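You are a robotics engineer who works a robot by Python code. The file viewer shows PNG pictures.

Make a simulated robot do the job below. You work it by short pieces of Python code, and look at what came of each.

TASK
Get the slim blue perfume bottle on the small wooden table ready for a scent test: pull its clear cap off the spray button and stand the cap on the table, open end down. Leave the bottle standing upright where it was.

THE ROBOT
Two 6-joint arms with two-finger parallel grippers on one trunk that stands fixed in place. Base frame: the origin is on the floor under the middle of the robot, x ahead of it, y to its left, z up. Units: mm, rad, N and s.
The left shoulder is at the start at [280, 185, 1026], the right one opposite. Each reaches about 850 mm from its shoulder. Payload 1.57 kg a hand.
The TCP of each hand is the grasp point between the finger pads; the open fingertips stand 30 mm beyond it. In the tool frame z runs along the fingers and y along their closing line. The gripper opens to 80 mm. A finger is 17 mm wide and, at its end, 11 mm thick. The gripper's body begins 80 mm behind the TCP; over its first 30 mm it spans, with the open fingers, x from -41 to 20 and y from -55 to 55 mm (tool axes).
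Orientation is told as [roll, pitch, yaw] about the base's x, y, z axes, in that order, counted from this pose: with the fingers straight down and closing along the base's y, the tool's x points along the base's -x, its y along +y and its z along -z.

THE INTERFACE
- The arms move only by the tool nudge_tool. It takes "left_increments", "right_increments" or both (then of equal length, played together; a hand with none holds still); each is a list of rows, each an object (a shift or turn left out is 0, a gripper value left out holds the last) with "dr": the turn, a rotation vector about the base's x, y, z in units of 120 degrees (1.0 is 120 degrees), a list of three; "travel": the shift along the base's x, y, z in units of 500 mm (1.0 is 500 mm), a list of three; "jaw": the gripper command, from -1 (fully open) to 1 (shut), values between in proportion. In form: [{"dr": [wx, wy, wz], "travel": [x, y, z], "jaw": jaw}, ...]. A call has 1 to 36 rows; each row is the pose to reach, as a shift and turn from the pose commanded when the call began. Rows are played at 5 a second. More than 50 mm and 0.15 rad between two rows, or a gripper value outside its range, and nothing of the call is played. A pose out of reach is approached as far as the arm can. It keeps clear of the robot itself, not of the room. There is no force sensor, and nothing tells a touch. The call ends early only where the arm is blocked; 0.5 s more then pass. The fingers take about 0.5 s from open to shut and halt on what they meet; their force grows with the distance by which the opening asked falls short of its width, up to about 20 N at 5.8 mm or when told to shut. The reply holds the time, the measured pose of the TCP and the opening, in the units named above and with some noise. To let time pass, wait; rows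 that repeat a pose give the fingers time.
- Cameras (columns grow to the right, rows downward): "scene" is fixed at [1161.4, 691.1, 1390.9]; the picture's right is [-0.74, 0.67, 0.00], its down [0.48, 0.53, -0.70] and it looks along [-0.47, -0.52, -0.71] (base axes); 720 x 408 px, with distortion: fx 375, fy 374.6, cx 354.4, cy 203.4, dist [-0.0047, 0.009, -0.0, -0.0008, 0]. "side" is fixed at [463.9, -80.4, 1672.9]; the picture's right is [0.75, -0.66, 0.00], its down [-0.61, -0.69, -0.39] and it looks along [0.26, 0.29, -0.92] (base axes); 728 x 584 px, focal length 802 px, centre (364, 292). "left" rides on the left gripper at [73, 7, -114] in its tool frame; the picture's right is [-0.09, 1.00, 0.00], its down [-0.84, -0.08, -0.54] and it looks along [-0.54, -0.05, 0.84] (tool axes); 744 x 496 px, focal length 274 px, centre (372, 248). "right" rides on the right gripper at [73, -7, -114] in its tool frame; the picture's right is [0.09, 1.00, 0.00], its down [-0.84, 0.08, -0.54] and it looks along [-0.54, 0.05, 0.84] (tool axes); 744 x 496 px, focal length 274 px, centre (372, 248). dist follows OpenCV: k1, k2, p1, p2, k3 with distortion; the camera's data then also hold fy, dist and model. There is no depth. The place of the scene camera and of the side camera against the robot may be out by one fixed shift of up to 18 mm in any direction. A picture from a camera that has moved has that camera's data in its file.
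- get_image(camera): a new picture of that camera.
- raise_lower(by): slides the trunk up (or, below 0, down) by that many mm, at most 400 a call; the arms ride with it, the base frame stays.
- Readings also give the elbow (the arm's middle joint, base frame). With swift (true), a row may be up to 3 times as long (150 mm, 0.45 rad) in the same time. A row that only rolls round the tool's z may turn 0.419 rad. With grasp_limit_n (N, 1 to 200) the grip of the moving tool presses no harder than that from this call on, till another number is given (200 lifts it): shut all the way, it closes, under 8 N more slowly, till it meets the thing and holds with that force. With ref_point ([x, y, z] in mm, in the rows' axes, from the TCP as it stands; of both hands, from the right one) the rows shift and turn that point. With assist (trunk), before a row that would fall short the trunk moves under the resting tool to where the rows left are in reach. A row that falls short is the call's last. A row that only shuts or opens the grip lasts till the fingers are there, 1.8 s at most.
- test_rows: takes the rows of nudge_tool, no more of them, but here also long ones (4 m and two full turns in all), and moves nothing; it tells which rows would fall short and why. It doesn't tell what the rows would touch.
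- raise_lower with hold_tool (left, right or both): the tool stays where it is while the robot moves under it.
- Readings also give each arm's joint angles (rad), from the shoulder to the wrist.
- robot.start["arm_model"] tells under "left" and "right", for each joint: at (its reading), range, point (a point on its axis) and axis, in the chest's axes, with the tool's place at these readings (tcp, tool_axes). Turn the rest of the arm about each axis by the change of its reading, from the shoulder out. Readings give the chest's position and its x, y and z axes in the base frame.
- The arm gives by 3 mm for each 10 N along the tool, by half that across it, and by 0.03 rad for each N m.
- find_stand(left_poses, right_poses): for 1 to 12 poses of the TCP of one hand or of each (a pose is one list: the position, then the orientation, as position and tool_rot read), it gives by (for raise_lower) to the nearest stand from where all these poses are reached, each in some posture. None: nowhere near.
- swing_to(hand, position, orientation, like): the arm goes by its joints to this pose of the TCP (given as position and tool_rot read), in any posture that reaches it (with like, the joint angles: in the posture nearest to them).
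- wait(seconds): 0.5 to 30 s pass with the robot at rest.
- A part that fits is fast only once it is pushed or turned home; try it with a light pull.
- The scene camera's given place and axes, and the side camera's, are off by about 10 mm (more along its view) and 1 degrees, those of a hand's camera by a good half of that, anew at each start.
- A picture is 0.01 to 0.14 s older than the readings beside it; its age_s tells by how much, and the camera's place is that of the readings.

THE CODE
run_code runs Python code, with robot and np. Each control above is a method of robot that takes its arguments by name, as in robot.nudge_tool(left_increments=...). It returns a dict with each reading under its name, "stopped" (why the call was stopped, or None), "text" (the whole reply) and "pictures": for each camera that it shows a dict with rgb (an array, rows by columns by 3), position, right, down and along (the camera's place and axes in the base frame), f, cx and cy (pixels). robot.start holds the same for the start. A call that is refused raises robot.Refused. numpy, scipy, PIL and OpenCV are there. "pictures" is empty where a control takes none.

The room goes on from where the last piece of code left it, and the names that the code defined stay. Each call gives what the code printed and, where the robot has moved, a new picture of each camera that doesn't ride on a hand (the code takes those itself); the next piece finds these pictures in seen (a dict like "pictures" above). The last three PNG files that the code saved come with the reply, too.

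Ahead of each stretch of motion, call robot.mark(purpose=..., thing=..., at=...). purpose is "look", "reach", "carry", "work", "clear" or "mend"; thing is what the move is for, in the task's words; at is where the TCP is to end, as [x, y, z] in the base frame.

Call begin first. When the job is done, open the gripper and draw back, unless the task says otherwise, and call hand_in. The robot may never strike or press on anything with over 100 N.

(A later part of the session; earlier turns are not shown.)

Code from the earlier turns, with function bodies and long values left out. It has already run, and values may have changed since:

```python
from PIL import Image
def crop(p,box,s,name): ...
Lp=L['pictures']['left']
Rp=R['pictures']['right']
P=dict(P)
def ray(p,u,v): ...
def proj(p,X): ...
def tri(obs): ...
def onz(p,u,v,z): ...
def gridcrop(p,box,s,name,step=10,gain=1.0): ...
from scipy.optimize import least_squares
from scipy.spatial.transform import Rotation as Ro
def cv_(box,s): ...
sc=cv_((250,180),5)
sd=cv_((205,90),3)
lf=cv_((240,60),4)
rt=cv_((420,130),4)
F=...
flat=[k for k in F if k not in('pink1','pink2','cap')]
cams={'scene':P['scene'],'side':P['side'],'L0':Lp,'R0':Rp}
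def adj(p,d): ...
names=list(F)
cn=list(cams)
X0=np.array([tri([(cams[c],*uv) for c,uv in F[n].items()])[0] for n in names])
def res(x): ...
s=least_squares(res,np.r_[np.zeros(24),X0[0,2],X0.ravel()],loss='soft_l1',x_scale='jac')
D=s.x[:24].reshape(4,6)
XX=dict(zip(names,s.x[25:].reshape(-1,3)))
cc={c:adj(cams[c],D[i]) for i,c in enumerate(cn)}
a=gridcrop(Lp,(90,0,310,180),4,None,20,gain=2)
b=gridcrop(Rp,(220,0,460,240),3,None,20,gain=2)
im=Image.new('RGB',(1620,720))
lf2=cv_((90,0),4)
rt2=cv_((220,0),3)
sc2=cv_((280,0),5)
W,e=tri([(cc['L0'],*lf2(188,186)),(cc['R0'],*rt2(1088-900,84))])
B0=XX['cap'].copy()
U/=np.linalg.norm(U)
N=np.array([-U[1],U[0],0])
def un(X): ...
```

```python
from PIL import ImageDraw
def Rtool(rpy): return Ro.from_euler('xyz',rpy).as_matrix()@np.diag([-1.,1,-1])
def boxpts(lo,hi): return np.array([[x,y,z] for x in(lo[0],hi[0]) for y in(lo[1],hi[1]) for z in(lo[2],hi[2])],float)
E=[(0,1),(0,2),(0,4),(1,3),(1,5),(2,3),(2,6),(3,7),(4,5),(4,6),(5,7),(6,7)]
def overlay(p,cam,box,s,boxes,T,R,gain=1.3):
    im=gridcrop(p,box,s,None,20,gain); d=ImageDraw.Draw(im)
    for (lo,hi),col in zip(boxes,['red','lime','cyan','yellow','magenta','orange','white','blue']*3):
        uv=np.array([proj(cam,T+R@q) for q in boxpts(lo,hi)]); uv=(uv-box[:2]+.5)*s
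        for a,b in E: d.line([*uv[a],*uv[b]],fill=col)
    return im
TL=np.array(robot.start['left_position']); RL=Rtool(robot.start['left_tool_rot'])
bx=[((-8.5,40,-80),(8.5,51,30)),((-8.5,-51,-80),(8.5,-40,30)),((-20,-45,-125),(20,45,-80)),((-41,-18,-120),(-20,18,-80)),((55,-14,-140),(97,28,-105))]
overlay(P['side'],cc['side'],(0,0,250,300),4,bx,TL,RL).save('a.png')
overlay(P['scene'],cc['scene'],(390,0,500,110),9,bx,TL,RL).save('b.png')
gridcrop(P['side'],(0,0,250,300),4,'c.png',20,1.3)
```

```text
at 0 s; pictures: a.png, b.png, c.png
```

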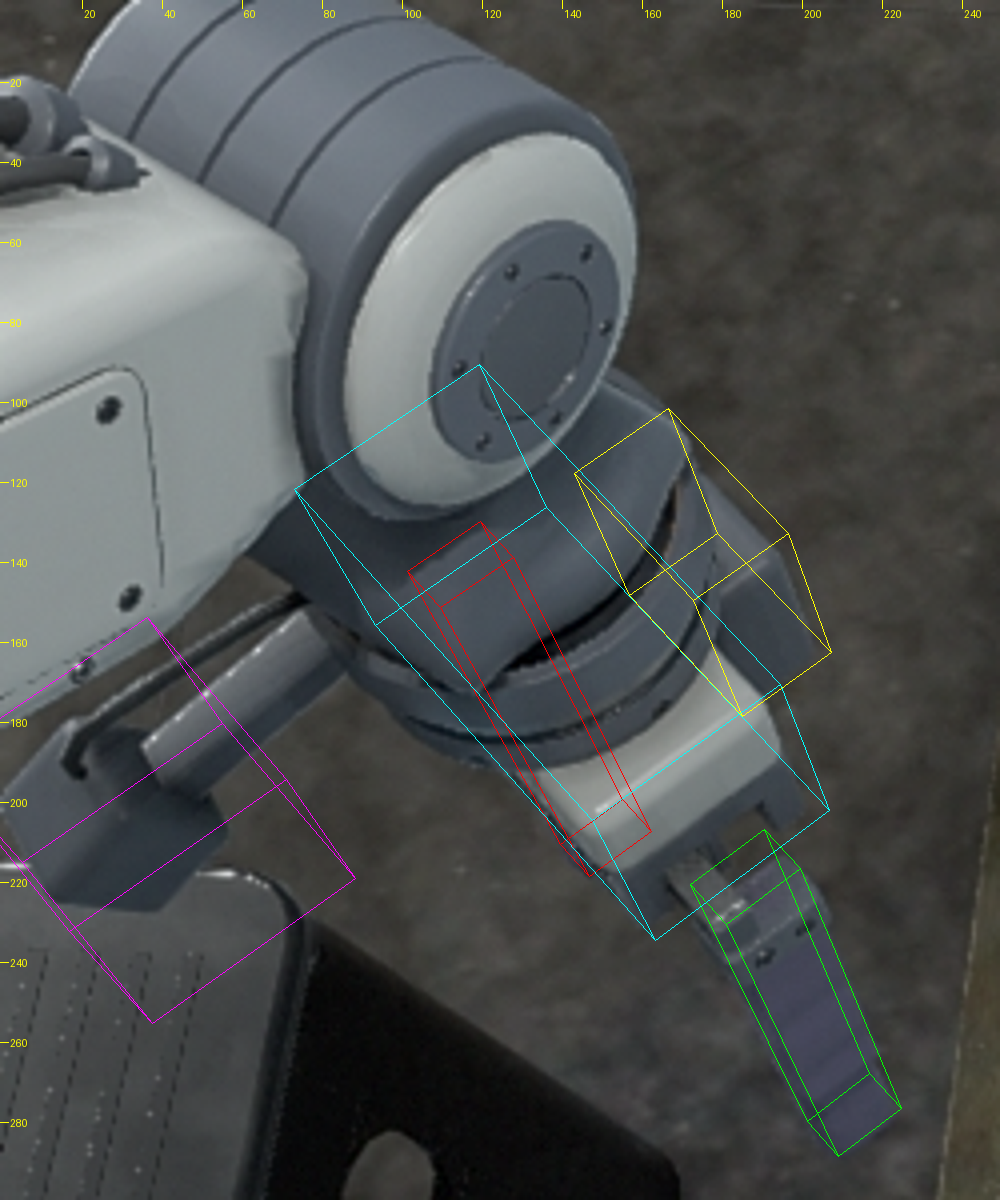

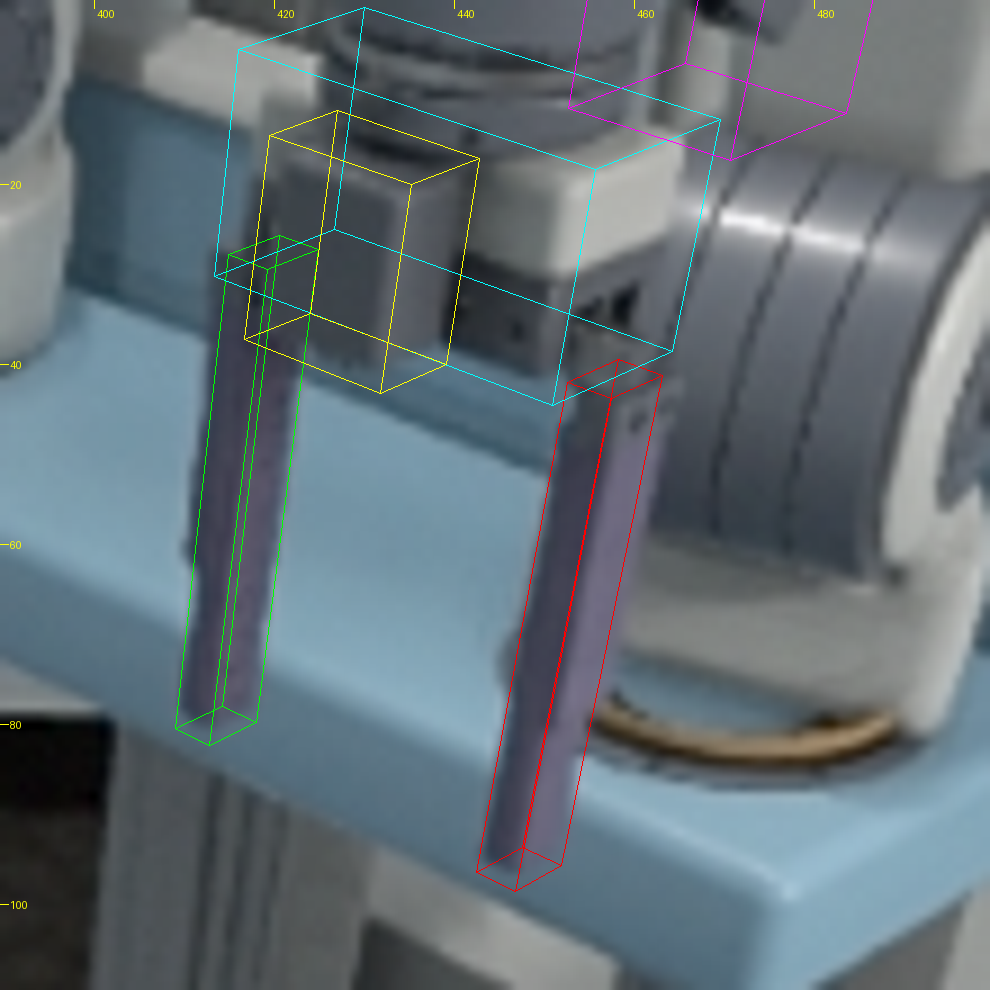

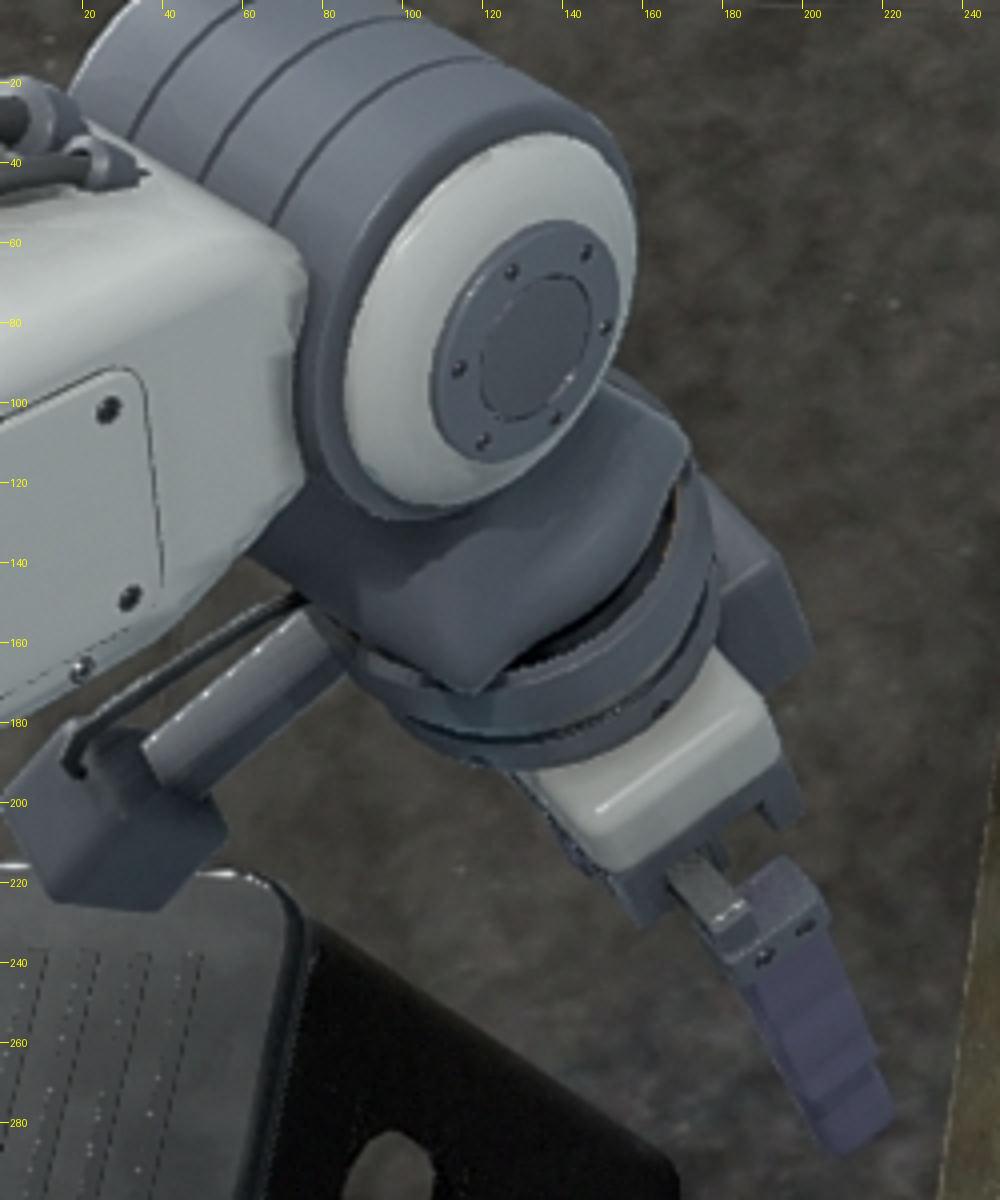

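```python
AM=robot.start['arm_model']; CH0=np.array(robot.start['chest position'])
JI=[0,1,3,4,5,6]
def rotm(a,t):
    K=np.array([[0,-a[2],a[1]],[a[2],0,-a[0]],[-a[1],a[0],0]]); return np.eye(3)+np.sin(t)*K+(1-np.cos(t))*K@K
MD={h:dict(at=np.array(m['at'])[JI],rg=np.array(m['range'])[JI],pt=np.array(m['point'])[JI],ax=np.array([np.array(m['axis'][i])/np.linalg.norm(m['axis'][i]) for i in JI]),tcp=np.array(m['tcp']),R=np.array(m['tool_axes']).T) for h,m in AM.items()}
def fk(h,q,dz=0):
    m=MD[h]; R=np.eye(3); t=CH0+[0,0,dz]; pts=[];axs=[]
    for i in range(6):
        pts.append(R@m['pt'][i]+t); axs.append(R@m['ax'][i])
        Ri=rotm(m['ax'][i],q[i]-m['at'][i]); t=t+R@(m['pt'][i]-Ri@m['pt'][i]); R=R@Ri
    return R@m['tcp']+t,R@m['R'],np.array(pts),np.array(axs)
def ik(h,T,R,dz,q0):
    m=MD[h]; q=np.array(q0,float)
    for it in range(60):
        t,r,pts,axs=fk(h,q,dz)
        e=np.r_[(T-t)/300,Ro.from_matrix(R@r.T).as_rotvec()]
        if np.linalg.norm(e)<1e-4: break
        J=np.vstack([np.cross(axs,t-pts).T/300,axs.T])
        dq=np.linalg.solve(J.T@J+1e-4*np.eye(6),J.T@e); dq*=min(1,.3/np.abs(dq).max())
        q=np.clip(q+dq,m['rg'][:,0],m['rg'][:,1])
    return q,np.linalg.norm(e)
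def Raz(A,e,flip=False):
    A,e=np.radians([A,e]); z=-np.array([np.cos(e)*np.cos(A),np.cos(e)*np.sin(A),np.sin(e)])
    y=np.array([np.sin(A),-np.cos(A),0.]); 
    if flip:y=-y
    return np.c_[np.cross(y,z),y,z]
print(Raz(180,90).round(2))
def surf(lo,hi,st=7):
    g=[np.linspace(a,b,max(2,int((b-a)/st)+1)) for a,b in zip(lo,hi)]
    G=np.stack(np.meshgrid(*g,indexing='ij'),-1).reshape(-1,3)
    return G[((G==np.array(lo))|(G==np.array(hi))).any(1)]
def cyl(a,b,r,st=12):
    a,b=np.array(a,float),np.array(b,float); d=b-a; L=np.linalg.norm(d); d/=L
    x=np.cross(d,[.3,.5,.81]); x/=np.linalg.norm(x); y=np.cross(d,x)
    th=np.linspace(0,2*np.pi,int(2*np.pi*r/st)+4); ring=np.outer(np.cos(th),x)+np.outer(np.sin(th),y)
    return np.vstack([a+d*s+ring*r for s in np.linspace(0,L,int(L/st)+2)]+[a+ring*r*.5,b+ring*r*.5])
from functools import lru_cache
@lru_cache(None)
def handpts(h,w):
    cy=7 if h=='left' else -7; w=w/2
    f=[surf((-8.5,w,0),(8.5,w+11,30),4),surf((-8.5,-w-11,0),(8.5,-w,30),4),surf((-9.5,w,-85),(9.5,w+15,0),5),surf((-9.5,-w-15,-85),(9.5,-w,0),5)]
    b=[surf((-20,-45,-125),(20,45,-80)),surf((-41,-18,-122),(-20,18,-80)),cyl((0,0,-125),(0,0,-190),40),surf((60,cy-17,-146),(100,cy+17,-104)),cyl((30,0,-140),(70,cy,-135),10)]
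    return np.vstack(f),np.vstack(b)
def armpts(h,q,dz,w):
    t,R,p,a=fk(h,q,dz); f,b=handpts(h,w)
    arm=np.vstack([cyl(p[4]-a[4]*55,p[4]+a[4]*55,42),cyl(p[3],p[4]-(p[4]-p[3])/np.linalg.norm(p[4]-p[3])*30,50,16),cyl(p[2],p[3],55,18),cyl(p[2]-a[2]*70,p[2]+a[2]*70,55,18),cyl(p[1],p[2],60,20)])
    return f@R.T+t,b@R.T+t,arm
def sdbox(X,c,ax,hs):
    q=np.abs((X-c)@ax)-hs; return np.linalg.norm(np.maximum(q,0),axis=1)+np.minimum(q.max(1),0)
AX=np.c_[U,N,[0,0,1]]; ZT=607.6
def env(X):
    wall=((X-B0)@N+40).min()
    tab=sdbox(X,np.r_[(B0+U*127+N*171)[:2],ZT-300],AX,np.array([257,184,300])).min()
    pk=min(min(sdbox(X,np.r_[XX[k][:2],ZT+40],AX,np.array([27,16,42])).min(),sdbox(X,np.r_[XX[k][:2],700],AX,np.array([12,12,17])).min()) for k in('pink1','pink2'))
    return wall,tab,pk
from scipy.spatial import cKDTree
BC=np.array([814.5,60.,0])
for dz in(-150,-250):
  for A in(169,175,180,186):
    for e in(35,45,55):
        R=Raz(A,e); T=BC+[0,0,638]-R[:,2]*17
        q,er=ik('right',T,R,dz,[-.6,.8,1.5,0,.3,.5])
        f,b,a=armpts('right',q,dz,50)
        print(dz,A,e,'err %.3f'%er,q.round(2),'fing',np.round(env(f)),'body',np.round(env(b)),'arm',np.round(env(a)))
```

```text
[[-1.  0.  0.]
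 [ 0.  1. -0.]
 [-0.  0. -1.]]
-150 169 35 err 0.000 [-0.69  0.98  1.75 -1.94  0.75  2.67] fing [ 7. 16.  8.] body [71. 18. -8.] arm [142. 111.  55.]
-150 169 45 err 0.000 [-0.65  0.92  1.7  -1.68  0.56  2.37] fing [ 7. 15. 20.] body [60. 45. -3.] arm [128. 138.  70.]
-150 169 55 err 0.000 [-0.6   0.9   1.6  -1.2   0.45  1.85] fing [ 8. 15. 31.] body [47. 72. 14.] arm [ 91. 163.  79.]
-150 175 35 err 0.000 [-0.66  0.95  1.82 -2.14  0.72  2.76] fing [ 5. 16. 10.] body [63. 18. -4.] arm [130. 117.  59.]
-150 175 45 err 0.000 [-0.62  0.9   1.76 -1.88  0.5   2.46] fing [ 5. 15. 22.] body [52. 45. -0.] arm [119. 140.  75.]
-150 175 55 err 0.000 [-0.57  0.88  1.65 -1.31  0.37  1.86] fing [ 6. 15. 32.] body [41. 72. 16.] arm [ 85. 163.  87.]
-150 180 35 err 0.000 [-0.63  0.94  1.87 -2.31  0.71  2.84] fing [ 4. 16. 13.] body [56. 18. -1.] arm [114. 123.  63.]
-150 180 45 err 0.000 [-0.59  0.89  1.8  -2.07  0.47  2.56] fing [ 4. 15. 24.] body [46. 45.  8.] arm [103. 144.  78.]
-150 180 55 err 0.000 [-0.55  0.87  1.68 -1.42  0.31  1.88] fing [ 4. 15. 33.] body [36. 72. 18.] arm [ 80. 164.  93.]
-150 186 35 err 0.000 [-0.59  0.92  1.91 -2.51  0.7   2.93] fing [ 2. 16. 17.] body [47. 18.  6.] arm [ 96. 128.  72.]
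-150 186 45 err 0.000 [-0.56  0.87  1.84 -2.31  0.43  2.69] fing [ 2. 15. 27.] body [39. 45. 16.] arm [ 83. 149.  81.]
-150 186 55 err 0.000 [-0.53  0.86  1.72 -1.58  0.24  1.93] fing [ 3. 15. 35.] body [29. 72. 22.] arm [ 75. 164. 101.]
-250 169 35 err 0.000 [-0.69  0.73  1.8  -1.72  0.7   2.38] fing [ 7. 16.  8.] body [71. 18. -8.] arm [146. 104.  58.]
-250 169 45 err 0.000 [-0.65  0.7   1.71 -1.35  0.57  1.98] fing [ 7. 15. 20.] body [60. 45. -3.] arm [124. 134.  69.]
-250 169 55 err 0.000 [-0.6   0.7   1.59 -0.87  0.56  1.47] fing [ 8. 15. 31.] body [47. 72. 14.] arm [ 86. 163.  70.]
-250 175 35 err 0.000 [-0.66  0.7   1.87 -1.91  0.63  2.47] fing [ 5. 16. 10.] body [63. 18. -4.] arm [138. 108.  63.]
-250 175 45 err 0.000 [-0.62  0.67  1.77 -1.48  0.48  2.01] fing [ 5. 15. 22.] body [52. 45. -0.] arm [118. 134.  78.]
-250 175 55 err 0.000 [-0.57  0.68  1.64 -0.88  0.48  1.39] fing [ 6. 15. 32.] body [41. 72. 16.] arm [ 77. 163.  76.]
-250 180 35 err 0.000 [-0.63  0.68  1.92 -2.08  0.59  2.56] fing [ 4. 16. 13.] body [56. 18. -1.] arm [120. 113.  67.]
-250 180 45 err 0.000 [-0.59  0.65  1.81 -1.61  0.41  2.06] fing [ 4. 15. 24.] body [46. 45.  8.] arm [113. 135.  85.]
-250 180 55 err 0.000 [-0.55  0.66  1.67 -0.87  0.41  1.3 ] fing [ 4. 15. 33.] body [36. 72. 18.] arm [ 69. 163.  82.]
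-250 186 35 err 0.000 [-0.59  0.66  1.96 -2.31  0.54  2.68] fing [ 2. 16. 17.] body [47. 18.  6.] arm [ 99. 122.  74.]
-250 186 45 err 0.000 [-0.56  0.63  1.85 -1.8   0.32  2.15] fing [ 2. 15. 27.] body [39. 45. 16.] arm [102. 137.  92.]
-250 186 55 err 0.000 [-0.53  0.65  1.71 -0.83  0.32  1.16] fing [ 3. 15. 35.] body [29. 72. 22.] arm [ 58. 164.  89.]
at 0 s; pictures: none, as the robot has not moved
```

```python
import time
t0=time.time()
dz=-200; out=[]
holds={}
for A,e in[(172,55),(178,52),(183,47)]:
    R=Raz(A,e); T=BC+[0,0,634]-R[:,2]*19
    q,er=ik('right',T,R,dz,[-.6,.8,1.5,-1,.3,1.5]); f,b,a=armpts('right',q,dz,22)
    holds[(A,e)]=cKDTree(np.vstack([f,b,a])); print(A,e,np.round(env(f)),np.round(env(b)),np.round(env(a)))
for AL in(70,80,90,100,110,120,135):
  for eL in(25,35,45,55,65):
    for flip in(False,True):
        R=Raz(AL,eL,flip); T=BC+[0,0,696]-R[:,2]*22
        best=None
        for q0 in([0.1,1,1,-1.2,1.4,0],[0.1,1,1,-1.2,1.4,2],[0.1,1,1,-1.2,1.4,-2],[0.1,1,1,1.2,1.4,0]):
            q,er=ik('left',T,R,dz,q0)
            if er<1e-3: best=q;break
        if best is None: print(AL,eL,flip,'no ik'); continue
        f,b,a=armpts('left',q,dz,36); f2,b2,a2=armpts('left',q,dz,16)
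        al=np.vstack([f,b,a]); al2=np.vstack([f2,b2,a2])
        print(AL,eL,int(flip),q.round(2),'env',np.round(env(f)),np.round(env(np.vstack([b,a]))),'hands',[(int(t.query(al,distance_upper_bound=90)[0].clip(0,90).min()),int(t.query(al2+[0,0,35],distance_upper_bound=90)[0].clip(0,90).min())) for t in holds.values()])
print(time.time()-t0)
```

```text
172 55 [16. 13. 39.] [45. 70. 13.] [ 85. 160.  77.]
178 52 [15. 12. 38.] [42. 62. 10.] [ 90. 152.  87.]
183 47 [14. 13. 36.] [42. 48. 13.] [102. 142.  87.]
70 25 0 [ 0.14  1.36  0.53  0.98  1.84 -2.08] env [ 9. 77. 61.] [35. 51. 36.] hands [(1, 3), (2, 7), (6, 15)]
70 25 1 [0.14 1.36 0.53 0.98 1.84 1.06] env [ 9. 77. 61.] [35. 94. 36.] hands [(1, 3), (2, 7), (6, 15)]
70 35 0 [ 0.11  1.22  0.7   0.84  1.71 -2.12] env [ 9. 77. 63.] [30. 79. 46.] hands [(2, 4), (1, 8), (5, 15)]
70 35 1 [0.11 1.22 0.7  0.84 1.71 1.02] env [ 9. 77. 63.] [ 30. 113.  54.] hands [(2, 4), (1, 8), (5, 15)]
70 45 0 [ 0.07  1.11  0.82  0.7   1.59 -2.11] env [ 9. 77. 66.] [ 24. 107.  54.] hands [(2, 4), (2, 8), (5, 15)]
70 45 1 [0.07 1.11 0.82 0.7  1.59 1.03] env [ 9. 77. 66.] [ 24. 132.  73.] hands [(2, 4), (2, 8), (5, 15)]
70 55 0 [ 0.01  1.01  0.92  0.57  1.47 -2.07] env [ 9. 77. 68.] [ 17. 134.  61.] hands [(1, 4), (2, 8), (6, 16)]
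70 55 1 [0.01 1.01 0.92 0.57 1.47 1.07] env [ 9. 77. 68.] [ 17. 148.  85.] hands [(1, 4), (2, 8), (6, 16)]
70 65 0 [-0.05  0.94  1.    0.43  1.36 -1.99] env [ 9. 78. 70.] [ 10. 160.  78.] hands [(1, 4), (1, 8), (7, 16)]
70 65 1 [-0.05  0.94  1.    0.43  1.36  1.15] env [ 9. 78. 70.] [ 10. 164.  88.] hands [(1, 4), (1, 8), (7, 16)]
80 25 0 [ 0.16  1.16  0.98  1.03  1.6  -2.21] env [10. 77. 54.] [52. 51. 14.] hands [(1, 4), (3, 8), (7, 16)]
80 25 1 [0.16 1.16 0.97 1.03 1.6  0.93] env [10. 77. 54.] [52. 94. 26.] hands [(1, 4), (3, 8), (7, 16)]
80 35 0 [ 0.13  1.06  1.04  0.9   1.49 -2.17] env [10. 77. 59.] [45. 79. 17.] hands [(1, 3), (3, 8), (6, 16)]
80 35 1 [0.13 1.06 1.03 0.9  1.49 0.97] env [10. 77. 59.] [ 45. 113.  43.] hands [(1, 3), (3, 8), (6, 16)]
80 45 0 [ 0.08  0.98  1.08  0.77  1.39 -2.1 ] env [10. 77. 62.] [ 37. 107.  27.] hands [(1, 4), (3, 9), (6, 17)]
80 45 1 [0.08 0.98 1.08 0.77 1.39 1.05] env [10. 77. 62.] [ 37. 132.  62.] hands [(1, 4), (3, 9), (6, 17)]
80 55 0 [ 0.03  0.92  1.12  0.62  1.3  -2.  ] env [10. 77. 65.] [ 28. 134.  41.] hands [(2, 4), (2, 8), (5, 17)]
80 55 1 [0.03 0.92 1.12 0.62 1.3  1.14] env [10. 77. 65.] [ 26. 148.  73.] hands [(2, 4), (2, 8), (5, 17)]
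80 65 0 [-0.04  0.87  1.14  0.46  1.23 -1.88] env [10. 78. 68.] [ 18. 160.  64.] hands [(0, 4), (2, 9), (5, 17)]
80 65 1 [-0.04  0.87  1.14  0.46  1.23  1.26] env [10. 78. 68.] [ 10. 164.  80.] hands [(0, 4), (2, 9), (5, 17)]
90 25 0 [ 0.18  1.03  1.26  1.12  1.42 -2.29] env [12. 77. 46.] [ 68.  51. -11.] hands [(0, 2), (3, 5), (8, 16)]
90 25 1 [0.18 1.03 1.26 1.12 1.42 0.85] env [12. 77. 46.] [68. 94. 14.] hands [(0, 2), (3, 5), (8, 16)]
90 35 0 [ 0.14  0.95  1.28  1.    1.31 -2.2 ] env [12. 77. 52.] [60. 79. -4.] hands [(1, 2), (4, 6), (8, 17)]
90 35 1 [0.14 0.95 1.28 1.   1.31 0.95] env [12. 77. 52.] [ 60. 113.  34.] hands [(1, 2), (4, 6), (8, 17)]
90 45 0 [ 0.09  0.88  1.29  0.85  1.22 -2.08] env [11. 77. 56.] [ 50. 107.   6.] hands [(1, 2), (3, 6), (8, 17)]
90 45 1 [0.09 0.88 1.29 0.85 1.22 1.07] env [11. 77. 56.] [ 46. 132.  55.] hands [(2, 2), (3, 6), (8, 17)]
90 55 0 [ 0.03  0.83  1.28  0.68  1.15 -1.93] env [11. 77. 61.] [ 38. 134.  28.] hands [(1, 2), (2, 8), (5, 18)]
90 55 1 [0.03 0.83 1.28 0.68 1.15 1.21] env [11. 77. 61.] [ 26. 148.  64.] hands [(1, 2), (2, 8), (5, 18)]
90 65 0 [-0.04  0.8   1.26  0.49  1.11 -1.76] env [12. 78. 67.] [ 26. 160.  55.] hands [(1, 2), (0, 9), (5, 18)]
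90 65 1 [-0.04  0.8   1.26  0.49  1.11  1.38] env [12. 78. 67.] [  6. 164.  74.] hands [(1, 2), (0, 9), (5, 18)]
100 25 0 [ 0.19  0.92  1.49  1.26  1.26 -2.37] env [15. 77. 37.] [ 83.  51. -15.] hands [(0, 1), (0, 2), (6, 12)]
100 25 1 [0.19 0.93 1.49 1.26 1.26 0.77] env [15. 77. 37.] [83. 94. 10.] hands [(0, 1), (0, 2), (6, 12)]
100 35 0 [ 0.15  0.85  1.49  1.12  1.14 -2.23] env [14. 77. 42.] [74. 79. -9.] hands [(1, 1), (2, 1), (7, 12)]
100 35 1 [0.15 0.85 1.49 1.12 1.14 0.91] env [14. 77. 42.] [ 72. 113.  34.] hands [(1, 1), (2, 1), (7, 12)]
100 45 0 [ 0.09  0.79  1.47  0.95  1.05 -2.06] env [14. 77. 50.] [ 62. 107.   2.] hands [(0, 0), (2, 3), (2, 13)]
100 45 1 [0.09 0.79 1.47 0.95 1.05 1.08] env [14. 77. 50.] [ 49. 132.  44.] hands [(0, 0), (2, 3), (2, 13)]
100 55 0 [ 0.03  0.76  1.43  0.74  1.   -1.86] env [14. 77. 59.] [ 49. 134.  26.] hands [(1, 1), (0, 6), (3, 15)]
100 55 1 [0.03 0.76 1.43 0.74 1.   1.29] env [14. 77. 59.] [ 26. 148.  57.] hands [(1, 1), (0, 6), (3, 15)]
100 65 0 [-0.04  0.75  1.37  0.52  0.99 -1.63] env [14. 78. 68.] [ 35. 160.  54.] hands [(1, 2), (1, 7), (3, 17)]
100 65 1 [-0.04  0.75  1.37  0.52  0.99  1.51] env [14. 78. 68.] [  4. 164.  71.] hands [(1, 2), (1, 7), (3, 17)]
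110 25 0 [ 0.18  0.84  1.69  1.44  1.12 -2.46] env [18. 77. 24.] [ 98.  51. -11.] hands [(0, 1), (0, 0), (4, 7)]
110 25 1 [0.18 0.84 1.69 1.44 1.12 0.68] env [18. 77. 24.] [98. 94. 11.] hands [(0, 1), (0, 0), (4, 7)]
110 35 0 [ 0.14  0.77  1.67  1.28  0.99 -2.28] env [18. 77. 34.] [87. 79. -3.] hands [(0, 1), (1, 2), (3, 8)]
110 35 1 [0.14 0.77 1.67 1.28 0.99 0.86] env [18. 77. 34.] [ 78. 113.  23.] hands [(0, 1), (1, 2), (3, 8)]
110 45 0 [ 0.08  0.72  1.63  1.07  0.89 -2.05] env [17. 77. 47.] [ 72. 107.   7.] hands [(0, 1), (0, 3), (2, 11)]
110 45 1 [0.08 0.72 1.63 1.07 0.89 1.09] env [17. 77. 47.] [ 53. 132.  39.] hands [(0, 1), (0, 3), (2, 11)]
110 55 0 [ 0.02  0.69  1.56  0.81  0.85 -1.78] env [17. 77. 59.] [ 55. 134.  27.] hands [(1, 1), (1, 4), (2, 13)]
110 55 1 [0.02 0.69 1.56 0.81 0.85 1.36] env [17. 77. 59.] [ 27. 148.  53.] hands [(1, 1), (1, 4), (2, 13)]
110 65 0 [-0.06  0.7   1.47  0.53  0.87 -1.5 ] env [18. 78. 70.] [ 38. 160.  54.] hands [(0, 1), (0, 6), (1, 16)]
110 65 1 [-0.05  0.7   1.47  0.53  0.87  1.65] env [18. 78. 70.] [  2. 164.  66.] hands [(0, 1), (0, 6), (1, 16)]
120 25 0 [ 0.16  0.77  1.86  1.66  1.02 -2.57] env [22. 77. 15.] [108.  51.   4.] hands [(0, 0), (0, 1), (1, 2)]
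120 25 1 [0.16 0.77 1.86 1.66 1.02 0.57] env [22. 77. 15.] [107.  94.   4.] hands [(0, 0), (0, 1), (1, 2)]
120 35 0 [ 0.11  0.7   1.83  1.48  0.85 -2.36] env [22. 77. 32.] [94. 79. 17.] hands [(0, 1), (0, 1), (1, 6)]
120 35 1 [0.11 0.7  1.83 1.48 0.85 0.78] env [22. 77. 32.] [ 82. 113.  20.] hands [(0, 1), (0, 1), (1, 6)]
120 45 0 [ 0.06  0.65  1.76  1.22  0.74 -2.06] env [21. 77. 48.] [ 77. 107.  31.] hands [(0, 0), (0, 1), (1, 8)]
120 45 1 [0.06 0.65 1.76 1.22 0.74 1.08] env [21. 77. 48.] [ 55. 132.  29.] hands [(0, 0), (0, 1), (1, 8)]
120 55 0 [-0.01  0.64  1.67  0.88  0.7  -1.69] env [21. 77. 61.] [ 60. 134.  43.] hands [(0, 0), (1, 3), (1, 12)]
120 55 1 [-0.01  0.64  1.67  0.88  0.7   1.45] env [21. 77. 61.] [ 28. 148.  44.] hands [(0, 0), (1, 3), (1, 12)]
120 65 0 [-0.07  0.65  1.55  0.54  0.75 -1.34] env [22. 78. 73.] [ 41. 160.  63.] hands [(1, 2), (0, 5), (1, 15)]
120 65 1 [-0.07  0.65  1.55  0.54  0.75  1.8 ] env [22. 78. 73.] [  1. 164.  61.] hands [(1, 2), (0, 5), (1, 15)]
135 25 0 [ 0.09  0.68  2.07  2.07  0.91 -2.77] env [29. 77. 17.] [115.  51.   6.] hands [(1, 0), (0, 0), (0, 1)]
135 25 1 [0.09 0.68 2.07 2.07 0.91 0.37] env [29. 77. 17.] [112.  94.  -9.] hands [(1, 0), (0, 0), (0, 1)]
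135 35 0 [ 0.04  0.61  2.02  1.89  0.69 -2.53] env [28. 77. 35.] [100.  79.   6.] hands [(1, 0), (0, 1), (1, 4)]
135 35 1 [0.04 0.61 2.02 1.89 0.69 0.61] env [28. 77. 35.] [ 86. 113.   4.] hands [(1, 0), (0, 1), (1, 4)]
135 45 0 [-0.01  0.57  1.93  1.52  0.52 -2.13] env [28. 77. 52.] [ 83. 107.  18.] hands [(0, 0), (0, 1), (1, 8)]
135 45 1 [-0.    0.57  1.93  1.52  0.52  1.01] env [28. 77. 52.] [ 58. 132.  23.] hands [(0, 0), (0, 1), (1, 8)]
135 55 0 [-0.06  0.57  1.81  0.97  0.48 -1.54] env [28. 77. 67.] [ 65. 134.  33.] hands [(0, 0), (0, 2), (0, 11)]
135 55 1 [-0.06  0.57  1.8   0.97  0.48  1.6 ] env [28. 77. 67.] [ 30. 148.  42.] hands [(0, 0), (0, 2), (0, 11)]
135 65 0 [-0.11  0.6   1.65  0.49  0.6  -1.04] env [29. 78. 80.] [ 46. 160.  52.] hands [(1, 2), (0, 3), (1, 15)]
135 65 1 [-0.11  0.6   1.65  0.49  0.6   2.1 ] env [29. 78. 80.] [  3. 164.  61.] hands [(1, 2), (0, 3), (1, 15)]
1.6919753551483154
at 0 s; pictures: none, as the robot has not moved
```

```python
holds={}
for dz in(-200,-260,-320):
 for A in(68,72,76,79):
  for e in(22,28,34,40):
    R=Raz(A,e,True); T=BC+[0,0,638]-R[:,2]*17
    q,er=ik('left',T,R,dz,[.1,1.2,.7,1,1.7,1]); f,b,a=armpts('left',q,dz,44)
    print(dz,A,e,'err %.3f'%er,q.round(2),np.round(env(f)),np.round(env(b)),np.round(env(a)))
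    if dz==-260 and (A,e) in[(72,28),(76,34),(79,40)]: holds[(A,e)]=cKDTree(np.vstack(armpts('left',q,dz,22)))
dz=-260
for A in(160,170,180,190):
  for e in(35,45,55):
    R=Raz(A,e); T=BC+[0,0,696]-R[:,2]*22
    q,er=ik('right',T,R,dz,[-.6,.7,1.7,-1.3,.5,1.9])
    f,b,a=armpts('right',q,dz,36); al=np.vstack([f,b,a]); al2=np.vstack(armpts('right',q,dz,16))
    print(A,e,'err %.3f'%er,q.round(2),'env',np.round(env(f)),np.round(env(np.vstack([b,a]))),'hands',[(int(t.query(al,distance_upper_bound=90)[0].clip(0,90).min()),int(t.query(al2+[0,0,35],distance_upper_bound=90)[0].clip(0,90).min())) for t in holds.values()])
```

```text
-200 68 22 err 0.045 [0.13 1.62 0.22 1.02 1.92 1.1 ] [10. 18. 49.] [36. 29. 18.] [68. 53. -8.]
-200 68 28 err 0.000 [0.12 1.52 0.35 0.93 1.84 1.05] [ 4. 17. 55.] [29. 40. 31.] [58. 75. 11.]
-200 68 34 err 0.000 [0.1  1.38 0.58 0.84 1.71 0.97] [ 4. 16. 56.] [26. 51. 35.] [51. 97. 34.]
-200 68 40 err 0.000 [0.08 1.29 0.71 0.76 1.61 0.95] [ 4. 16. 56.] [23. 61. 40.] [ 44. 119.  39.]
-200 72 22 err 0.000 [0.14 1.48 0.52 1.02 1.79 0.99] [ 4. 18. 49.] [38. 29. 13.] [76. 52.  0.]
-200 72 28 err 0.000 [0.13 1.38 0.66 0.93 1.7  0.95] [ 4. 17. 52.] [35. 40. 20.] [70. 76. 17.]
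-200 72 34 err 0.000 [0.11 1.3  0.76 0.86 1.61 0.94] [ 4. 16. 53.] [32. 51. 26.] [63. 98. 25.]
-200 72 40 err 0.000 [0.09 1.23 0.85 0.78 1.52 0.94] [ 4. 16. 53.] [28. 61. 35.] [ 56. 119.  30.]
-200 76 22 err 0.000 [0.16 1.38 0.75 1.03 1.68 0.91] [ 4. 18. 46.] [44. 29.  4.] [88. 52.  3.]
-200 76 28 err 0.000 [0.14 1.3  0.83 0.96 1.6  0.9 ] [ 4. 17. 49.] [41. 40. 10.] [82. 76. 13.]
-200 76 34 err 0.000 [0.12 1.23 0.9  0.89 1.52 0.91] [ 4. 16. 49.] [38. 51. 16.] [75. 98. 16.]
-200 76 40 err 0.000 [0.09 1.17 0.96 0.82 1.44 0.93] [ 4. 16. 49.] [33. 61. 29.] [ 67. 119.  23.]
-200 79 22 err 0.000 [0.16 1.33 0.87 1.06 1.61 0.87] [ 4. 18. 45.] [49. 29. -3.] [98. 52.  0.]
-200 79 28 err 0.000 [0.15 1.26 0.93 0.99 1.54 0.88] [ 4. 17. 46.] [46. 40.  3.] [92. 76.  8.]
-200 79 34 err 0.000 [0.12 1.19 0.99 0.92 1.46 0.9 ] [ 4. 16. 46.] [42. 51. 10.] [84. 98. 10.]
-200 79 40 err 0.000 [0.1  1.14 1.04 0.84 1.38 0.93] [ 4. 16. 46.] [37. 61. 24.] [ 75. 119.  19.]
-260 68 22 err 0.003 [0.13 1.55 0.17 1.07 1.98 1.22] [ 4. 18. 53.] [32. 29. 23.] [67. 53. -8.]
-260 68 28 err 0.000 [0.12 1.36 0.49 0.94 1.85 1.07] [ 4. 17. 55.] [29. 40. 31.] [58. 75.  9.]
-260 68 34 err 0.000 [0.1  1.27 0.62 0.85 1.77 1.03] [ 4. 16. 56.] [26. 51. 35.] [51. 97. 28.]
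-260 68 40 err 0.000 [0.08 1.19 0.71 0.76 1.69 1.02] [ 4. 16. 56.] [23. 61. 40.] [ 45. 118.  40.]
-260 72 22 err 0.000 [0.14 1.33 0.64 1.03 1.81 1.02] [ 4. 18. 49.] [38. 29. 13.] [76. 52. -3.]
-260 72 28 err 0.000 [0.13 1.25 0.72 0.94 1.74 1.  ] [ 4. 17. 52.] [35. 40. 20.] [70. 75. 14.]
-260 72 34 err 0.000 [0.11 1.19 0.79 0.86 1.66 1.  ] [ 4. 16. 53.] [32. 51. 26.] [64. 97. 27.]
-260 72 40 err 0.000 [0.09 1.12 0.85 0.78 1.59 1.01] [ 4. 16. 53.] [28. 61. 35.] [ 56. 118.  31.]
-260 76 22 err 0.000 [0.16 1.24 0.82 1.04 1.71 0.96] [ 4. 18. 46.] [44. 29.  4.] [89. 52. -1.]
-260 76 28 err 0.000 [0.14 1.18 0.88 0.96 1.64 0.96] [ 4. 17. 49.] [41. 40. 10.] [83. 75. 14.]
-260 76 34 err 0.000 [0.12 1.12 0.92 0.89 1.58 0.98] [ 4. 16. 49.] [38. 51. 16.] [76. 98. 17.]
-260 76 40 err 0.000 [0.09 1.07 0.97 0.81 1.51 1.01] [ 4. 16. 49.] [33. 61. 29.] [ 68. 118.  23.]
-260 79 22 err 0.000 [0.16 1.19 0.93 1.06 1.65 0.92] [ 4. 18. 45.] [49. 29. -3.] [99. 52.  1.]
-260 79 28 err 0.000 [0.15 1.14 0.98 0.98 1.58 0.94] [ 4. 17. 46.] [46. 40.  3.] [92. 75.  8.]
-260 79 34 err 0.000 [0.12 1.08 1.01 0.91 1.52 0.97] [ 4. 16. 46.] [42. 51. 10.] [84. 98. 11.]
-260 79 40 err 0.000 [0.1  1.03 1.04 0.83 1.45 1.01] [ 4. 16. 46.] [37. 61. 24.] [ 76. 118.  19.]
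-320 68 22 err 0.004 [0.13 1.42 0.23 1.1  2.01 1.28] [ 3. 17. 53.] [31. 29. 24.] [68. 45. -8.]
-320 68 28 err 0.000 [0.12 1.28 0.45 0.97 1.92 1.17] [ 4. 17. 55.] [29. 40. 31.] [60. 72.  0.]
-320 68 34 err 0.000 [0.1  1.2  0.55 0.87 1.85 1.14] [ 4. 16. 56.] [26. 51. 35.] [53. 86. 21.]
-320 68 40 err 0.000 [0.08 1.13 0.62 0.78 1.79 1.12] [ 4. 16. 56.] [23. 61. 40.] [46. 97. 40.]
-320 72 22 err 0.000 [0.14 1.23 0.65 1.05 1.85 1.1 ] [ 4. 18. 49.] [38. 29. 13.] [78. 52. -3.]
-320 72 28 err 0.000 [0.13 1.17 0.7  0.96 1.8  1.09] [ 4. 17. 52.] [35. 40. 20.] [72. 75.  7.]
-320 72 34 err 0.000 [0.11 1.11 0.74 0.87 1.74 1.1 ] [ 4. 16. 53.] [32. 51. 26.] [65. 97. 23.]
-320 72 40 err 0.000 [0.09 1.05 0.78 0.79 1.69 1.11] [ 4. 16. 53.] [28. 61. 35.] [ 57. 108.  32.]
-320 76 22 err 0.000 [0.16 1.14 0.83 1.05 1.76 1.04] [ 4. 18. 46.] [44. 29.  4.] [90. 52. -3.]
-320 76 28 err 0.000 [0.14 1.09 0.86 0.97 1.71 1.06] [ 4. 17. 49.] [41. 40. 10.] [84. 75.  8.]
-320 76 34 err 0.000 [0.12 1.04 0.89 0.89 1.65 1.08] [ 4. 16. 49.] [38. 51. 16.] [77. 97. 20.]
-320 76 40 err 0.000 [0.09 0.99 0.91 0.81 1.6  1.1 ] [ 4. 16. 49.] [33. 61. 29.] [ 68. 116.  24.]
-320 79 22 err 0.000 [0.16 1.09 0.94 1.07 1.69 1.01] [ 4. 18. 45.] [49. 29. -3.] [100.  52.  -1.]
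-320 79 28 err 0.000 [0.15 1.04 0.96 0.99 1.64 1.04] [ 4. 17. 46.] [46. 40.  3.] [93. 75.  8.]
-320 79 34 err 0.000 [0.12 0.99 0.98 0.91 1.59 1.07] [ 4. 16. 46.] [42. 51. 10.] [85. 97. 12.]
-320 79 40 err 0.000 [0.1  0.95 0.99 0.82 1.54 1.1 ] [ 4. 16. 46.] [37. 61. 24.] [ 76. 118.  20.]
160 35 err 0.000 [-0.74  0.64  1.66 -1.34  0.84  2.06] env [17. 77. 32.] [86. 79. 13.] hands [(2, 2), (1, 1), (1, 0)]
160 45 err 0.000 [-0.69  0.62  1.56 -1.03  0.79  1.73] env [17. 77. 48.] [ 71. 107.  23.] hands [(2, 3), (4, 4), (4, 3)]
160 55 err 0.000 [-0.63  0.64  1.44 -0.7   0.83  1.4 ] env [17. 77. 62.] [ 55. 134.  36.] hands [(9, 26), (3, 10), (4, 3)]
170 35 err 0.000 [-0.7   0.57  1.8  -1.54  0.68  2.12] env [14. 77. 33.] [73. 79. 22.] hands [(8, 9), (4, 6), (5, 3)]
170 45 err 0.000 [-0.65  0.56  1.68 -1.12  0.62  1.68] env [14. 77. 47.] [ 61. 107.  39.] hands [(19, 25), (15, 23), (12, 16)]
170 55 err 0.000 [-0.6   0.58  1.54 -0.69  0.68  1.24] env [14. 77. 59.] [ 48. 134.  52.] hands [(18, 34), (12, 16), (10, 8)]
180 35 err 0.000 [-0.63  0.52  1.9  -1.81  0.52  2.24] env [11. 77. 37.] [59. 79. 23.] hands [(18, 32), (14, 28), (10, 22)]
180 45 err 0.000 [-0.6   0.51  1.77 -1.2   0.44  1.62] env [11. 77. 49.] [ 49. 107.  40.] hands [(18, 48), (13, 34), (9, 22)]
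180 55 err 0.000 [-0.56  0.54  1.61 -0.63  0.54  1.03] env [11. 77. 59.] [ 38. 134.  56.] hands [(19, 44), (13, 29), (8, 14)]
190 35 err 0.000 [-0.56  0.48  1.98 -2.2   0.39  2.46] env [10. 77. 44.] [44. 79. 33.] hands [(19, 54), (13, 44), (8, 33)]
190 45 err 0.000 [-0.53  0.47  1.84 -1.27  0.26  1.52] env [10. 77. 53.] [ 36. 107.  45.] hands [(19, 52), (14, 39), (8, 27)]
190 55 err 0.000 [-0.51  0.51  1.66 -0.47  0.43  0.71] env [10. 77. 61.] [ 27. 134.  58.] hands [(20, 48), (14, 34), (9, 19)]
at 0 s; pictures: none, as the robot has not moved
```

```python
from scipy.spatial.transform import Slerp
def ease(n): s=np.arange(1,n+1)/n; return .5*s+.5*(3*s*s-2*s**3)
def bez(Ps,s):
    Ps=[np.array(p,float) for p in Ps]
    while len(Ps)>1: Ps=[a+(b-a)*s for a,b in zip(Ps[:-1],Ps[1:])]
    return Ps[0]
def path(Ps,R0,R1,w0,w1,n,rfrac=1.0):
    sl=Slerp([0,1],Ro.from_matrix([R0,R1]))
    return [(bez(Ps,s),sl(min(1,s/rfrac)).as_matrix(),w0+(w1-w0)*min(1,s/.7)) for s in ease(n)]
def rows(pp,T0,R0):
    return [dict(travel=((T-T0)/500).tolist(),dr=(Ro.from_matrix(R@R0.T).as_rotvec()/np.radians(120)).tolist(),jaw=float(np.clip(1-w/40,-1,1))) for T,R,w in pp]
def check(pl,pr,ql,qr,dz,every=1):
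    for i,(l,r) in enumerate(zip(pl,pr)):
        ql,el=ik('left',l[0],l[1],dz,ql); qr,er=ik('right',r[0],r[1],dz,qr)
        a=np.vstack(armpts('left',ql,dz,int(l[2]))); b=np.vstack(armpts('right',qr,dz,int(r[2])))
        if i%every==0 or i==len(pl)-1: print(i,'L',l[0].round(),ql.round(1),'%.3f'%el,np.round(env(a)),'R',r[0].round(),qr.round(1),'%.3f'%er,np.round(env(b)),'LR',int(cKDTree(a).query(b)[0].min()))
    return ql,qr
def steps(pp,T0,R0):
    Ts=[T0]+[p[0] for p in pp]; Rs=[R0]+[p[1] for p in pp]
    return max(np.linalg.norm(a-b) for a,b in zip(Ts,Ts[1:])),max(Ro.from_matrix(a@b.T).magnitude() for a,b in zip(Rs,Rs[1:]))
DZ=-220
RH=Raz(74,33,True); TH=BC+[0,0,638]-RH[:,2]*17
RC=Raz(181,50); TC=BC+[0,0,696]-RC[:,2]*22
TL0=np.array(robot.start['left_position'])+[0,0,DZ]; TR0=np.array(robot.start['right_position'])+[0,0,DZ]
RL0=Rtool(robot.start['left_tool_rot']); RR0=Rtool(robot.start['right_tool_rot'])
PL=TH-RH[:,2]*55+[0,0,8]; PR=TC-RC[:,2]*55
pl=path([TL0,TL0+[140,-20,40],PL+[15,40,190],PL],RL0,RH,80,46,26,.85)
pr=path([TR0,TR0+[40,110,50],PR+[-90,-30,50],PR],RR0,RC,80,40,26,.9)
print(steps(pl,TL0,RL0),steps(pr,TR0,RR0))
check(pl,pr,MD['left']['at'],MD['right']['at'],DZ)
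```

```text
(np.float64(18.87672997939801), 0.0895542048459581) (np.float64(21.1691516254279), 0.03726364759808807)
0 L [562. 253. 830.] [ 0.2 -0.1  2.   0.   1.2 -0.2] 0.000 [286. 192. 168.] R [ 480. -193.  733.] [ 0.  -0.2  2.6 -0.   0.8 -0. ] 0.000 [ 31. 262. 326.] LR 221
1 L [573. 251. 833.] [ 0.2 -0.   2.   0.   1.2 -0.2] 0.000 [276. 193. 161.] R [ 484. -184.  737.] [-0.  -0.2  2.6 -0.   0.8  0. ] 0.000 [ 37. 256. 318.] LR 225
2 L [585. 249. 836.] [ 0.2  0.   1.9  0.   1.3 -0.1] 0.000 [266. 195. 153.] R [ 488. -174.  741.] [-0.1 -0.2  2.5 -0.   0.8  0.1] 0.000 [ 44. 248. 308.] LR 229
3 L [599. 246. 839.] [ 0.2  0.1  1.8  0.1  1.3 -0.1] 0.000 [254. 197. 145.] R [ 494. -164.  745.] [-0.1 -0.3  2.5 -0.   0.8  0.1] 0.000 [ 51. 240. 297.] LR 235
4 L [614. 243. 842.] [ 0.2  0.2  1.7  0.1  1.4 -0.1] 0.000 [241. 200. 137.] R [ 501. -152.  750.] [-0.2 -0.3  2.5 -0.   0.8  0.2] 0.000 [ 59. 231. 284.] LR 244
5 L [630. 239. 845.] [0.2 0.2 1.6 0.1 1.5 0. ] 0.000 [228. 202. 130.] R [ 510. -139.  754.] [-0.2 -0.2  2.5 -0.   0.8  0.3] 0.000 [ 67. 220. 270.] LR 238
6 L [647. 234. 848.] [0.2 0.3 1.5 0.2 1.5 0.1] 0.000 [214. 203. 124.] R [ 520. -126.  759.] [-0.3 -0.2  2.5 -0.1  0.7  0.3] 0.000 [ 74. 210. 254.] LR 222
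7 L [665. 228. 850.] [0.2 0.4 1.4 0.2 1.6 0.1] 0.000 [200. 205. 119.] R [ 531. -112.  764.] [-0.3 -0.2  2.4 -0.1  0.7  0.4] 0.000 [ 77. 199. 238.] LR 206
8 L [682. 222. 851.] [0.2 0.5 1.3 0.2 1.7 0.2] 0.000 [187. 206. 115.] R [543. -97. 768.] [-0.4 -0.2  2.4 -0.1  0.7  0.5] 0.000 [ 78. 188. 221.] LR 189
9 L [700. 216. 851.] [0.2 0.5 1.2 0.3 1.7 0.3] 0.000 [174. 206. 113.] R [557. -83. 772.] [-0.4 -0.2  2.4 -0.2  0.7  0.6] 0.000 [ 80. 179. 203.] LR 173
10 L [717. 209. 849.] [0.2 0.6 1.1 0.3 1.8 0.4] 0.000 [161. 205. 113.] R [571. -68. 775.] [-0.5 -0.1  2.3 -0.2  0.7  0.6] 0.000 [ 80. 170. 185.] LR 159
11 L [734. 201. 847.] [0.2 0.7 1.  0.4 1.9 0.5] 0.000 [150. 203. 113.] R [587. -54. 778.] [-0.5 -0.1  2.3 -0.3  0.6  0.7] 0.000 [ 79. 162. 167.] LR 146
12 L [750. 194. 843.] [0.2 0.8 0.8 0.5 1.9 0.6] 0.000 [137. 200. 108.] R [602. -40. 780.] [-0.5 -0.   2.3 -0.3  0.6  0.8] 0.000 [ 79. 155. 150.] LR 134
13 L [765. 186. 837.] [0.2 0.9 0.7 0.5 2.  0.7] 0.000 [122. 195. 102.] R [619. -27. 781.] [-0.6  0.   2.2 -0.4  0.6  0.9] 0.000 [ 77. 149. 133.] LR 124
14 L [779. 178. 830.] [0.2 1.  0.6 0.6 2.  0.8] 0.017 [105. 188.  94.] R [635. -14. 782.] [-0.6  0.   2.2 -0.5  0.6  0.9] 0.000 [ 75. 146. 118.] LR 117
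15 L [791. 171. 821.] [0.2 1.1 0.5 0.7 2.  0.9] 0.059 [ 85. 177.  86.] R [651.  -3. 782.] [-0.6  0.1  2.1 -0.5  0.6  1. ] 0.000 [ 72. 144. 103.] LR 112
16 L [802. 163. 810.] [0.2 1.2 0.3 0.7 2.  1. ] 0.095 [ 67. 167.  83.] R [667.   8. 781.] [-0.6  0.1  2.1 -0.6  0.5  1.1] 0.000 [ 69. 144.  89.] LR 110
17 L [811. 156. 798.] [0.2 1.2 0.2 0.8 2.  1.1] 0.097 [ 54. 156.  80.] R [682.  18. 780.] [-0.6  0.2  2.1 -0.7  0.5  1.1] 0.000 [ 65. 142.  76.] LR 109
18 L [818. 149. 785.] [0.2 1.2 0.3 0.8 2.  1.2] 0.023 [ 55. 149.  68.] R [696.  27. 778.] [-0.6  0.2  2.  -0.7  0.5  1.2] 0.000 [ 60. 141.  64.] LR 97
19 L [824. 143. 771.] [0.2 1.2 0.4 0.9 2.  1.2] 0.000 [ 49. 138.  61.] R [710.  34. 775.] [-0.6  0.3  2.  -0.8  0.5  1.3] 0.000 [ 56. 138.  56.] LR 77
20 L [828. 137. 756.] [0.2 1.2 0.5 0.9 1.9 1.2] 0.000 [ 42. 125.  55.] R [722.  41. 772.] [-0.6  0.3  2.  -0.9  0.5  1.4] 0.000 [ 52. 136.  52.] LR 61
21 L [830. 132. 740.] [0.2 1.2 0.5 0.9 1.9 1.1] 0.000 [ 36. 109.  45.] R [733.  46. 769.] [-0.6  0.3  1.9 -1.   0.5  1.4] 0.000 [ 47. 133.  52.] LR 50
22 L [832. 128. 725.] [0.2 1.3 0.5 0.9 1.8 1.1] 0.000 [32. 94. 39.] R [743.  51. 765.] [-0.6  0.4  1.9 -1.   0.5  1.4] 0.000 [ 43. 129.  54.] LR 46
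23 L [832. 124. 711.] [0.2 1.3 0.5 0.9 1.8 1.1] 0.000 [29. 80. 28.] R [752.  54. 762.] [-0.6  0.4  1.9 -1.   0.5  1.4] 0.000 [ 40. 125.  54.] LR 45
24 L [832. 121. 697.] [0.2 1.3 0.6 0.9 1.8 1.1] 0.000 [27. 66. 21.] R [759.  57. 758.] [-0.6  0.4  1.9 -1.   0.5  1.4] 0.000 [ 37. 122.  54.] LR 47
25 L [831. 118. 685.] [0.2 1.3 0.6 0.9 1.8 1. ] 0.000 [25. 54. 15.] R [765.  59. 755.] [-0.6  0.4  1.8 -1.   0.5  1.4] 0.000 [ 34. 119.  54.] LR 49
at 0 s; pictures: none, as the robot has not moved
```

```python
PL=TH-RH[:,2]*40+[0,0,28]; PR=TC-RC[:,2]*55+[-8,0,0]
pl=path([TL0,TL0+[130,-30,0],PL+[-5,10,110],PL],RL0,RH,80,46,22,1.0)
pr=path([TR0,TR0+[40,110,50],PR+[-90,-30,50],PR],RR0,RC,80,40,22,.9)
print(steps(pl,TL0,RL0),steps(pr,TR0,RR0))
check(pl,pr,MD['left']['at'],MD['right']['at'],DZ)
gridcrop(P['side'],(365,225,425,390),6,'a.png',10,1.5)
```

```text
(np.float64(22.4980167003805), 0.08991898610166327) (np.float64(24.51256002600017), 0.04401815724813298)
0 L [563. 252. 828.] [ 0.2 -0.1  2.   0.   1.2 -0.2] 0.000 [284. 189. 166.] R [ 481. -191.  734.] [ 0.  -0.2  2.6 -0.   0.8 -0. ] 0.000 [ 32. 261. 324.] LR 222
1 L [576. 249. 827.] [ 0.2 -0.   2.   0.   1.2 -0.2] 0.000 [272. 188. 155.] R [ 485. -181.  738.] [-0.  -0.2  2.6 -0.   0.8  0. ] 0.000 [ 39. 253. 314.] LR 226
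2 L [590. 244. 827.] [ 0.2  0.1  1.9  0.   1.3 -0.1] 0.000 [259. 186. 142.] R [ 491. -169.  743.] [-0.1 -0.3  2.5 -0.   0.8  0.1] 0.000 [ 48. 244. 302.] LR 231
3 L [606. 239. 826.] [ 0.2  0.1  1.8  0.1  1.3 -0.1] 0.000 [243. 184. 129.] R [ 499. -155.  749.] [-0.1 -0.3  2.5 -0.   0.8  0.2] 0.000 [ 57. 233. 288.] LR 238
4 L [623. 232. 825.] [ 0.2  0.2  1.8  0.1  1.4 -0. ] 0.000 [227. 182. 115.] R [ 508. -140.  754.] [-0.2 -0.3  2.5 -0.   0.8  0.2] 0.000 [ 66. 222. 272.] LR 237
5 L [642. 224. 824.] [0.2 0.3 1.7 0.1 1.4 0. ] 0.000 [209. 180. 102.] R [ 520. -124.  759.] [-0.3 -0.2  2.5 -0.1  0.7  0.3] 0.000 [ 76. 210. 254.] LR 217
6 L [661. 215. 821.] [0.2 0.4 1.6 0.2 1.5 0.1] 0.000 [191. 177.  90.] R [ 533. -108.  765.] [-0.4 -0.2  2.4 -0.1  0.7  0.4] 0.000 [ 78. 197. 234.] LR 196
7 L [681. 205. 818.] [0.2 0.4 1.5 0.2 1.5 0.2] 0.000 [174. 174.  80.] R [547. -91. 770.] [-0.4 -0.2  2.4 -0.2  0.7  0.5] 0.000 [ 80. 185. 214.] LR 174
8 L [700. 195. 814.] [0.2 0.5 1.3 0.3 1.6 0.3] 0.000 [156. 169.  73.] R [563. -74. 774.] [-0.5 -0.1  2.4 -0.2  0.7  0.6] 0.000 [ 82. 174. 193.] LR 154
9 L [719. 184. 809.] [0.2 0.6 1.2 0.3 1.6 0.3] 0.000 [139. 165.  69.] R [580. -57. 777.] [-0.5 -0.1  2.3 -0.3  0.6  0.7] 0.000 [ 82. 165. 172.] LR 136
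10 L [737. 173. 804.] [0.1 0.7 1.1 0.4 1.7 0.4] 0.000 [124. 159.  65.] R [598. -40. 780.] [-0.6 -0.   2.3 -0.3  0.6  0.8] 0.000 [ 81. 156. 152.] LR 120
11 L [754. 162. 797.] [0.1 0.8 1.  0.4 1.7 0.5] 0.000 [111. 153.  55.] R [617. -25. 782.] [-0.6  0.   2.2 -0.4  0.6  0.9] 0.000 [ 80. 149. 132.] LR 105
12 L [770. 152. 789.] [0.1 0.9 0.9 0.5 1.8 0.6] 0.000 [ 96. 146.  48.] R [635. -10. 782.] [-0.6  0.1  2.2 -0.5  0.6  1. ] 0.000 [ 78. 145. 115.] LR 93
13 L [783. 142. 780.] [0.1 0.9 0.8 0.5 1.8 0.7] 0.000 [ 81. 138.  42.] R [654.   3. 782.] [-0.6  0.1  2.1 -0.6  0.5  1. ] 0.000 [ 75. 144.  97.] LR 83
14 L [795. 133. 770.] [0.1 1.  0.7 0.6 1.8 0.8] 0.000 [ 66. 130.  38.] R [672.  15. 780.] [-0.6  0.2  2.1 -0.7  0.5  1.1] 0.000 [ 71. 143.  81.] LR 76
15 L [805. 126. 759.] [0.1 1.1 0.7 0.7 1.8 0.9] 0.000 [ 53. 120.  40.] R [688.  26. 778.] [-0.6  0.2  2.  -0.7  0.5  1.2] 0.000 [ 66. 141.  67.] LR 70
16 L [813. 120. 748.] [0.1 1.1 0.6 0.7 1.8 0.9] 0.000 [ 42. 111.  45.] R [704.  35. 775.] [-0.6  0.2  2.  -0.8  0.5  1.3] 0.000 [ 61. 138.  55.] LR 66
17 L [819. 115. 737.] [0.1 1.2 0.6 0.8 1.8 1. ] 0.000 [ 34. 101.  49.] R [718.  42. 771.] [-0.6  0.3  2.  -0.9  0.5  1.4] 0.000 [ 56. 135.  49.] LR 54
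18 L [823. 111. 726.] [0.2 1.2 0.6 0.8 1.8 1. ] 0.000 [27. 91. 48.] R [730.  48. 767.] [-0.6  0.3  2.  -1.   0.5  1.5] 0.000 [ 51. 131.  49.] LR 48
19 L [826. 109. 715.] [0.2 1.2 0.6 0.8 1.8 1. ] 0.000 [23. 82. 40.] R [741.  53. 763.] [-0.6  0.4  1.9 -1.   0.5  1.5] 0.000 [ 47. 127.  50.] LR 43
20 L [827. 107. 705.] [0.2 1.2 0.7 0.9 1.8 1. ] 0.000 [21. 73. 33.] R [750.  57. 759.] [-0.6  0.4  1.9 -1.   0.5  1.4] 0.000 [ 43. 123.  50.] LR 39
21 L [828. 106. 697.] [0.2 1.2 0.7 0.9 1.7 1. ] 0.000 [19. 66. 27.] R [757.  59. 755.] [-0.6  0.4  1.9 -1.   0.5  1.4] 0.000 [ 40. 119.  49.] LR 36
at 0 s; pictures: a.png
```

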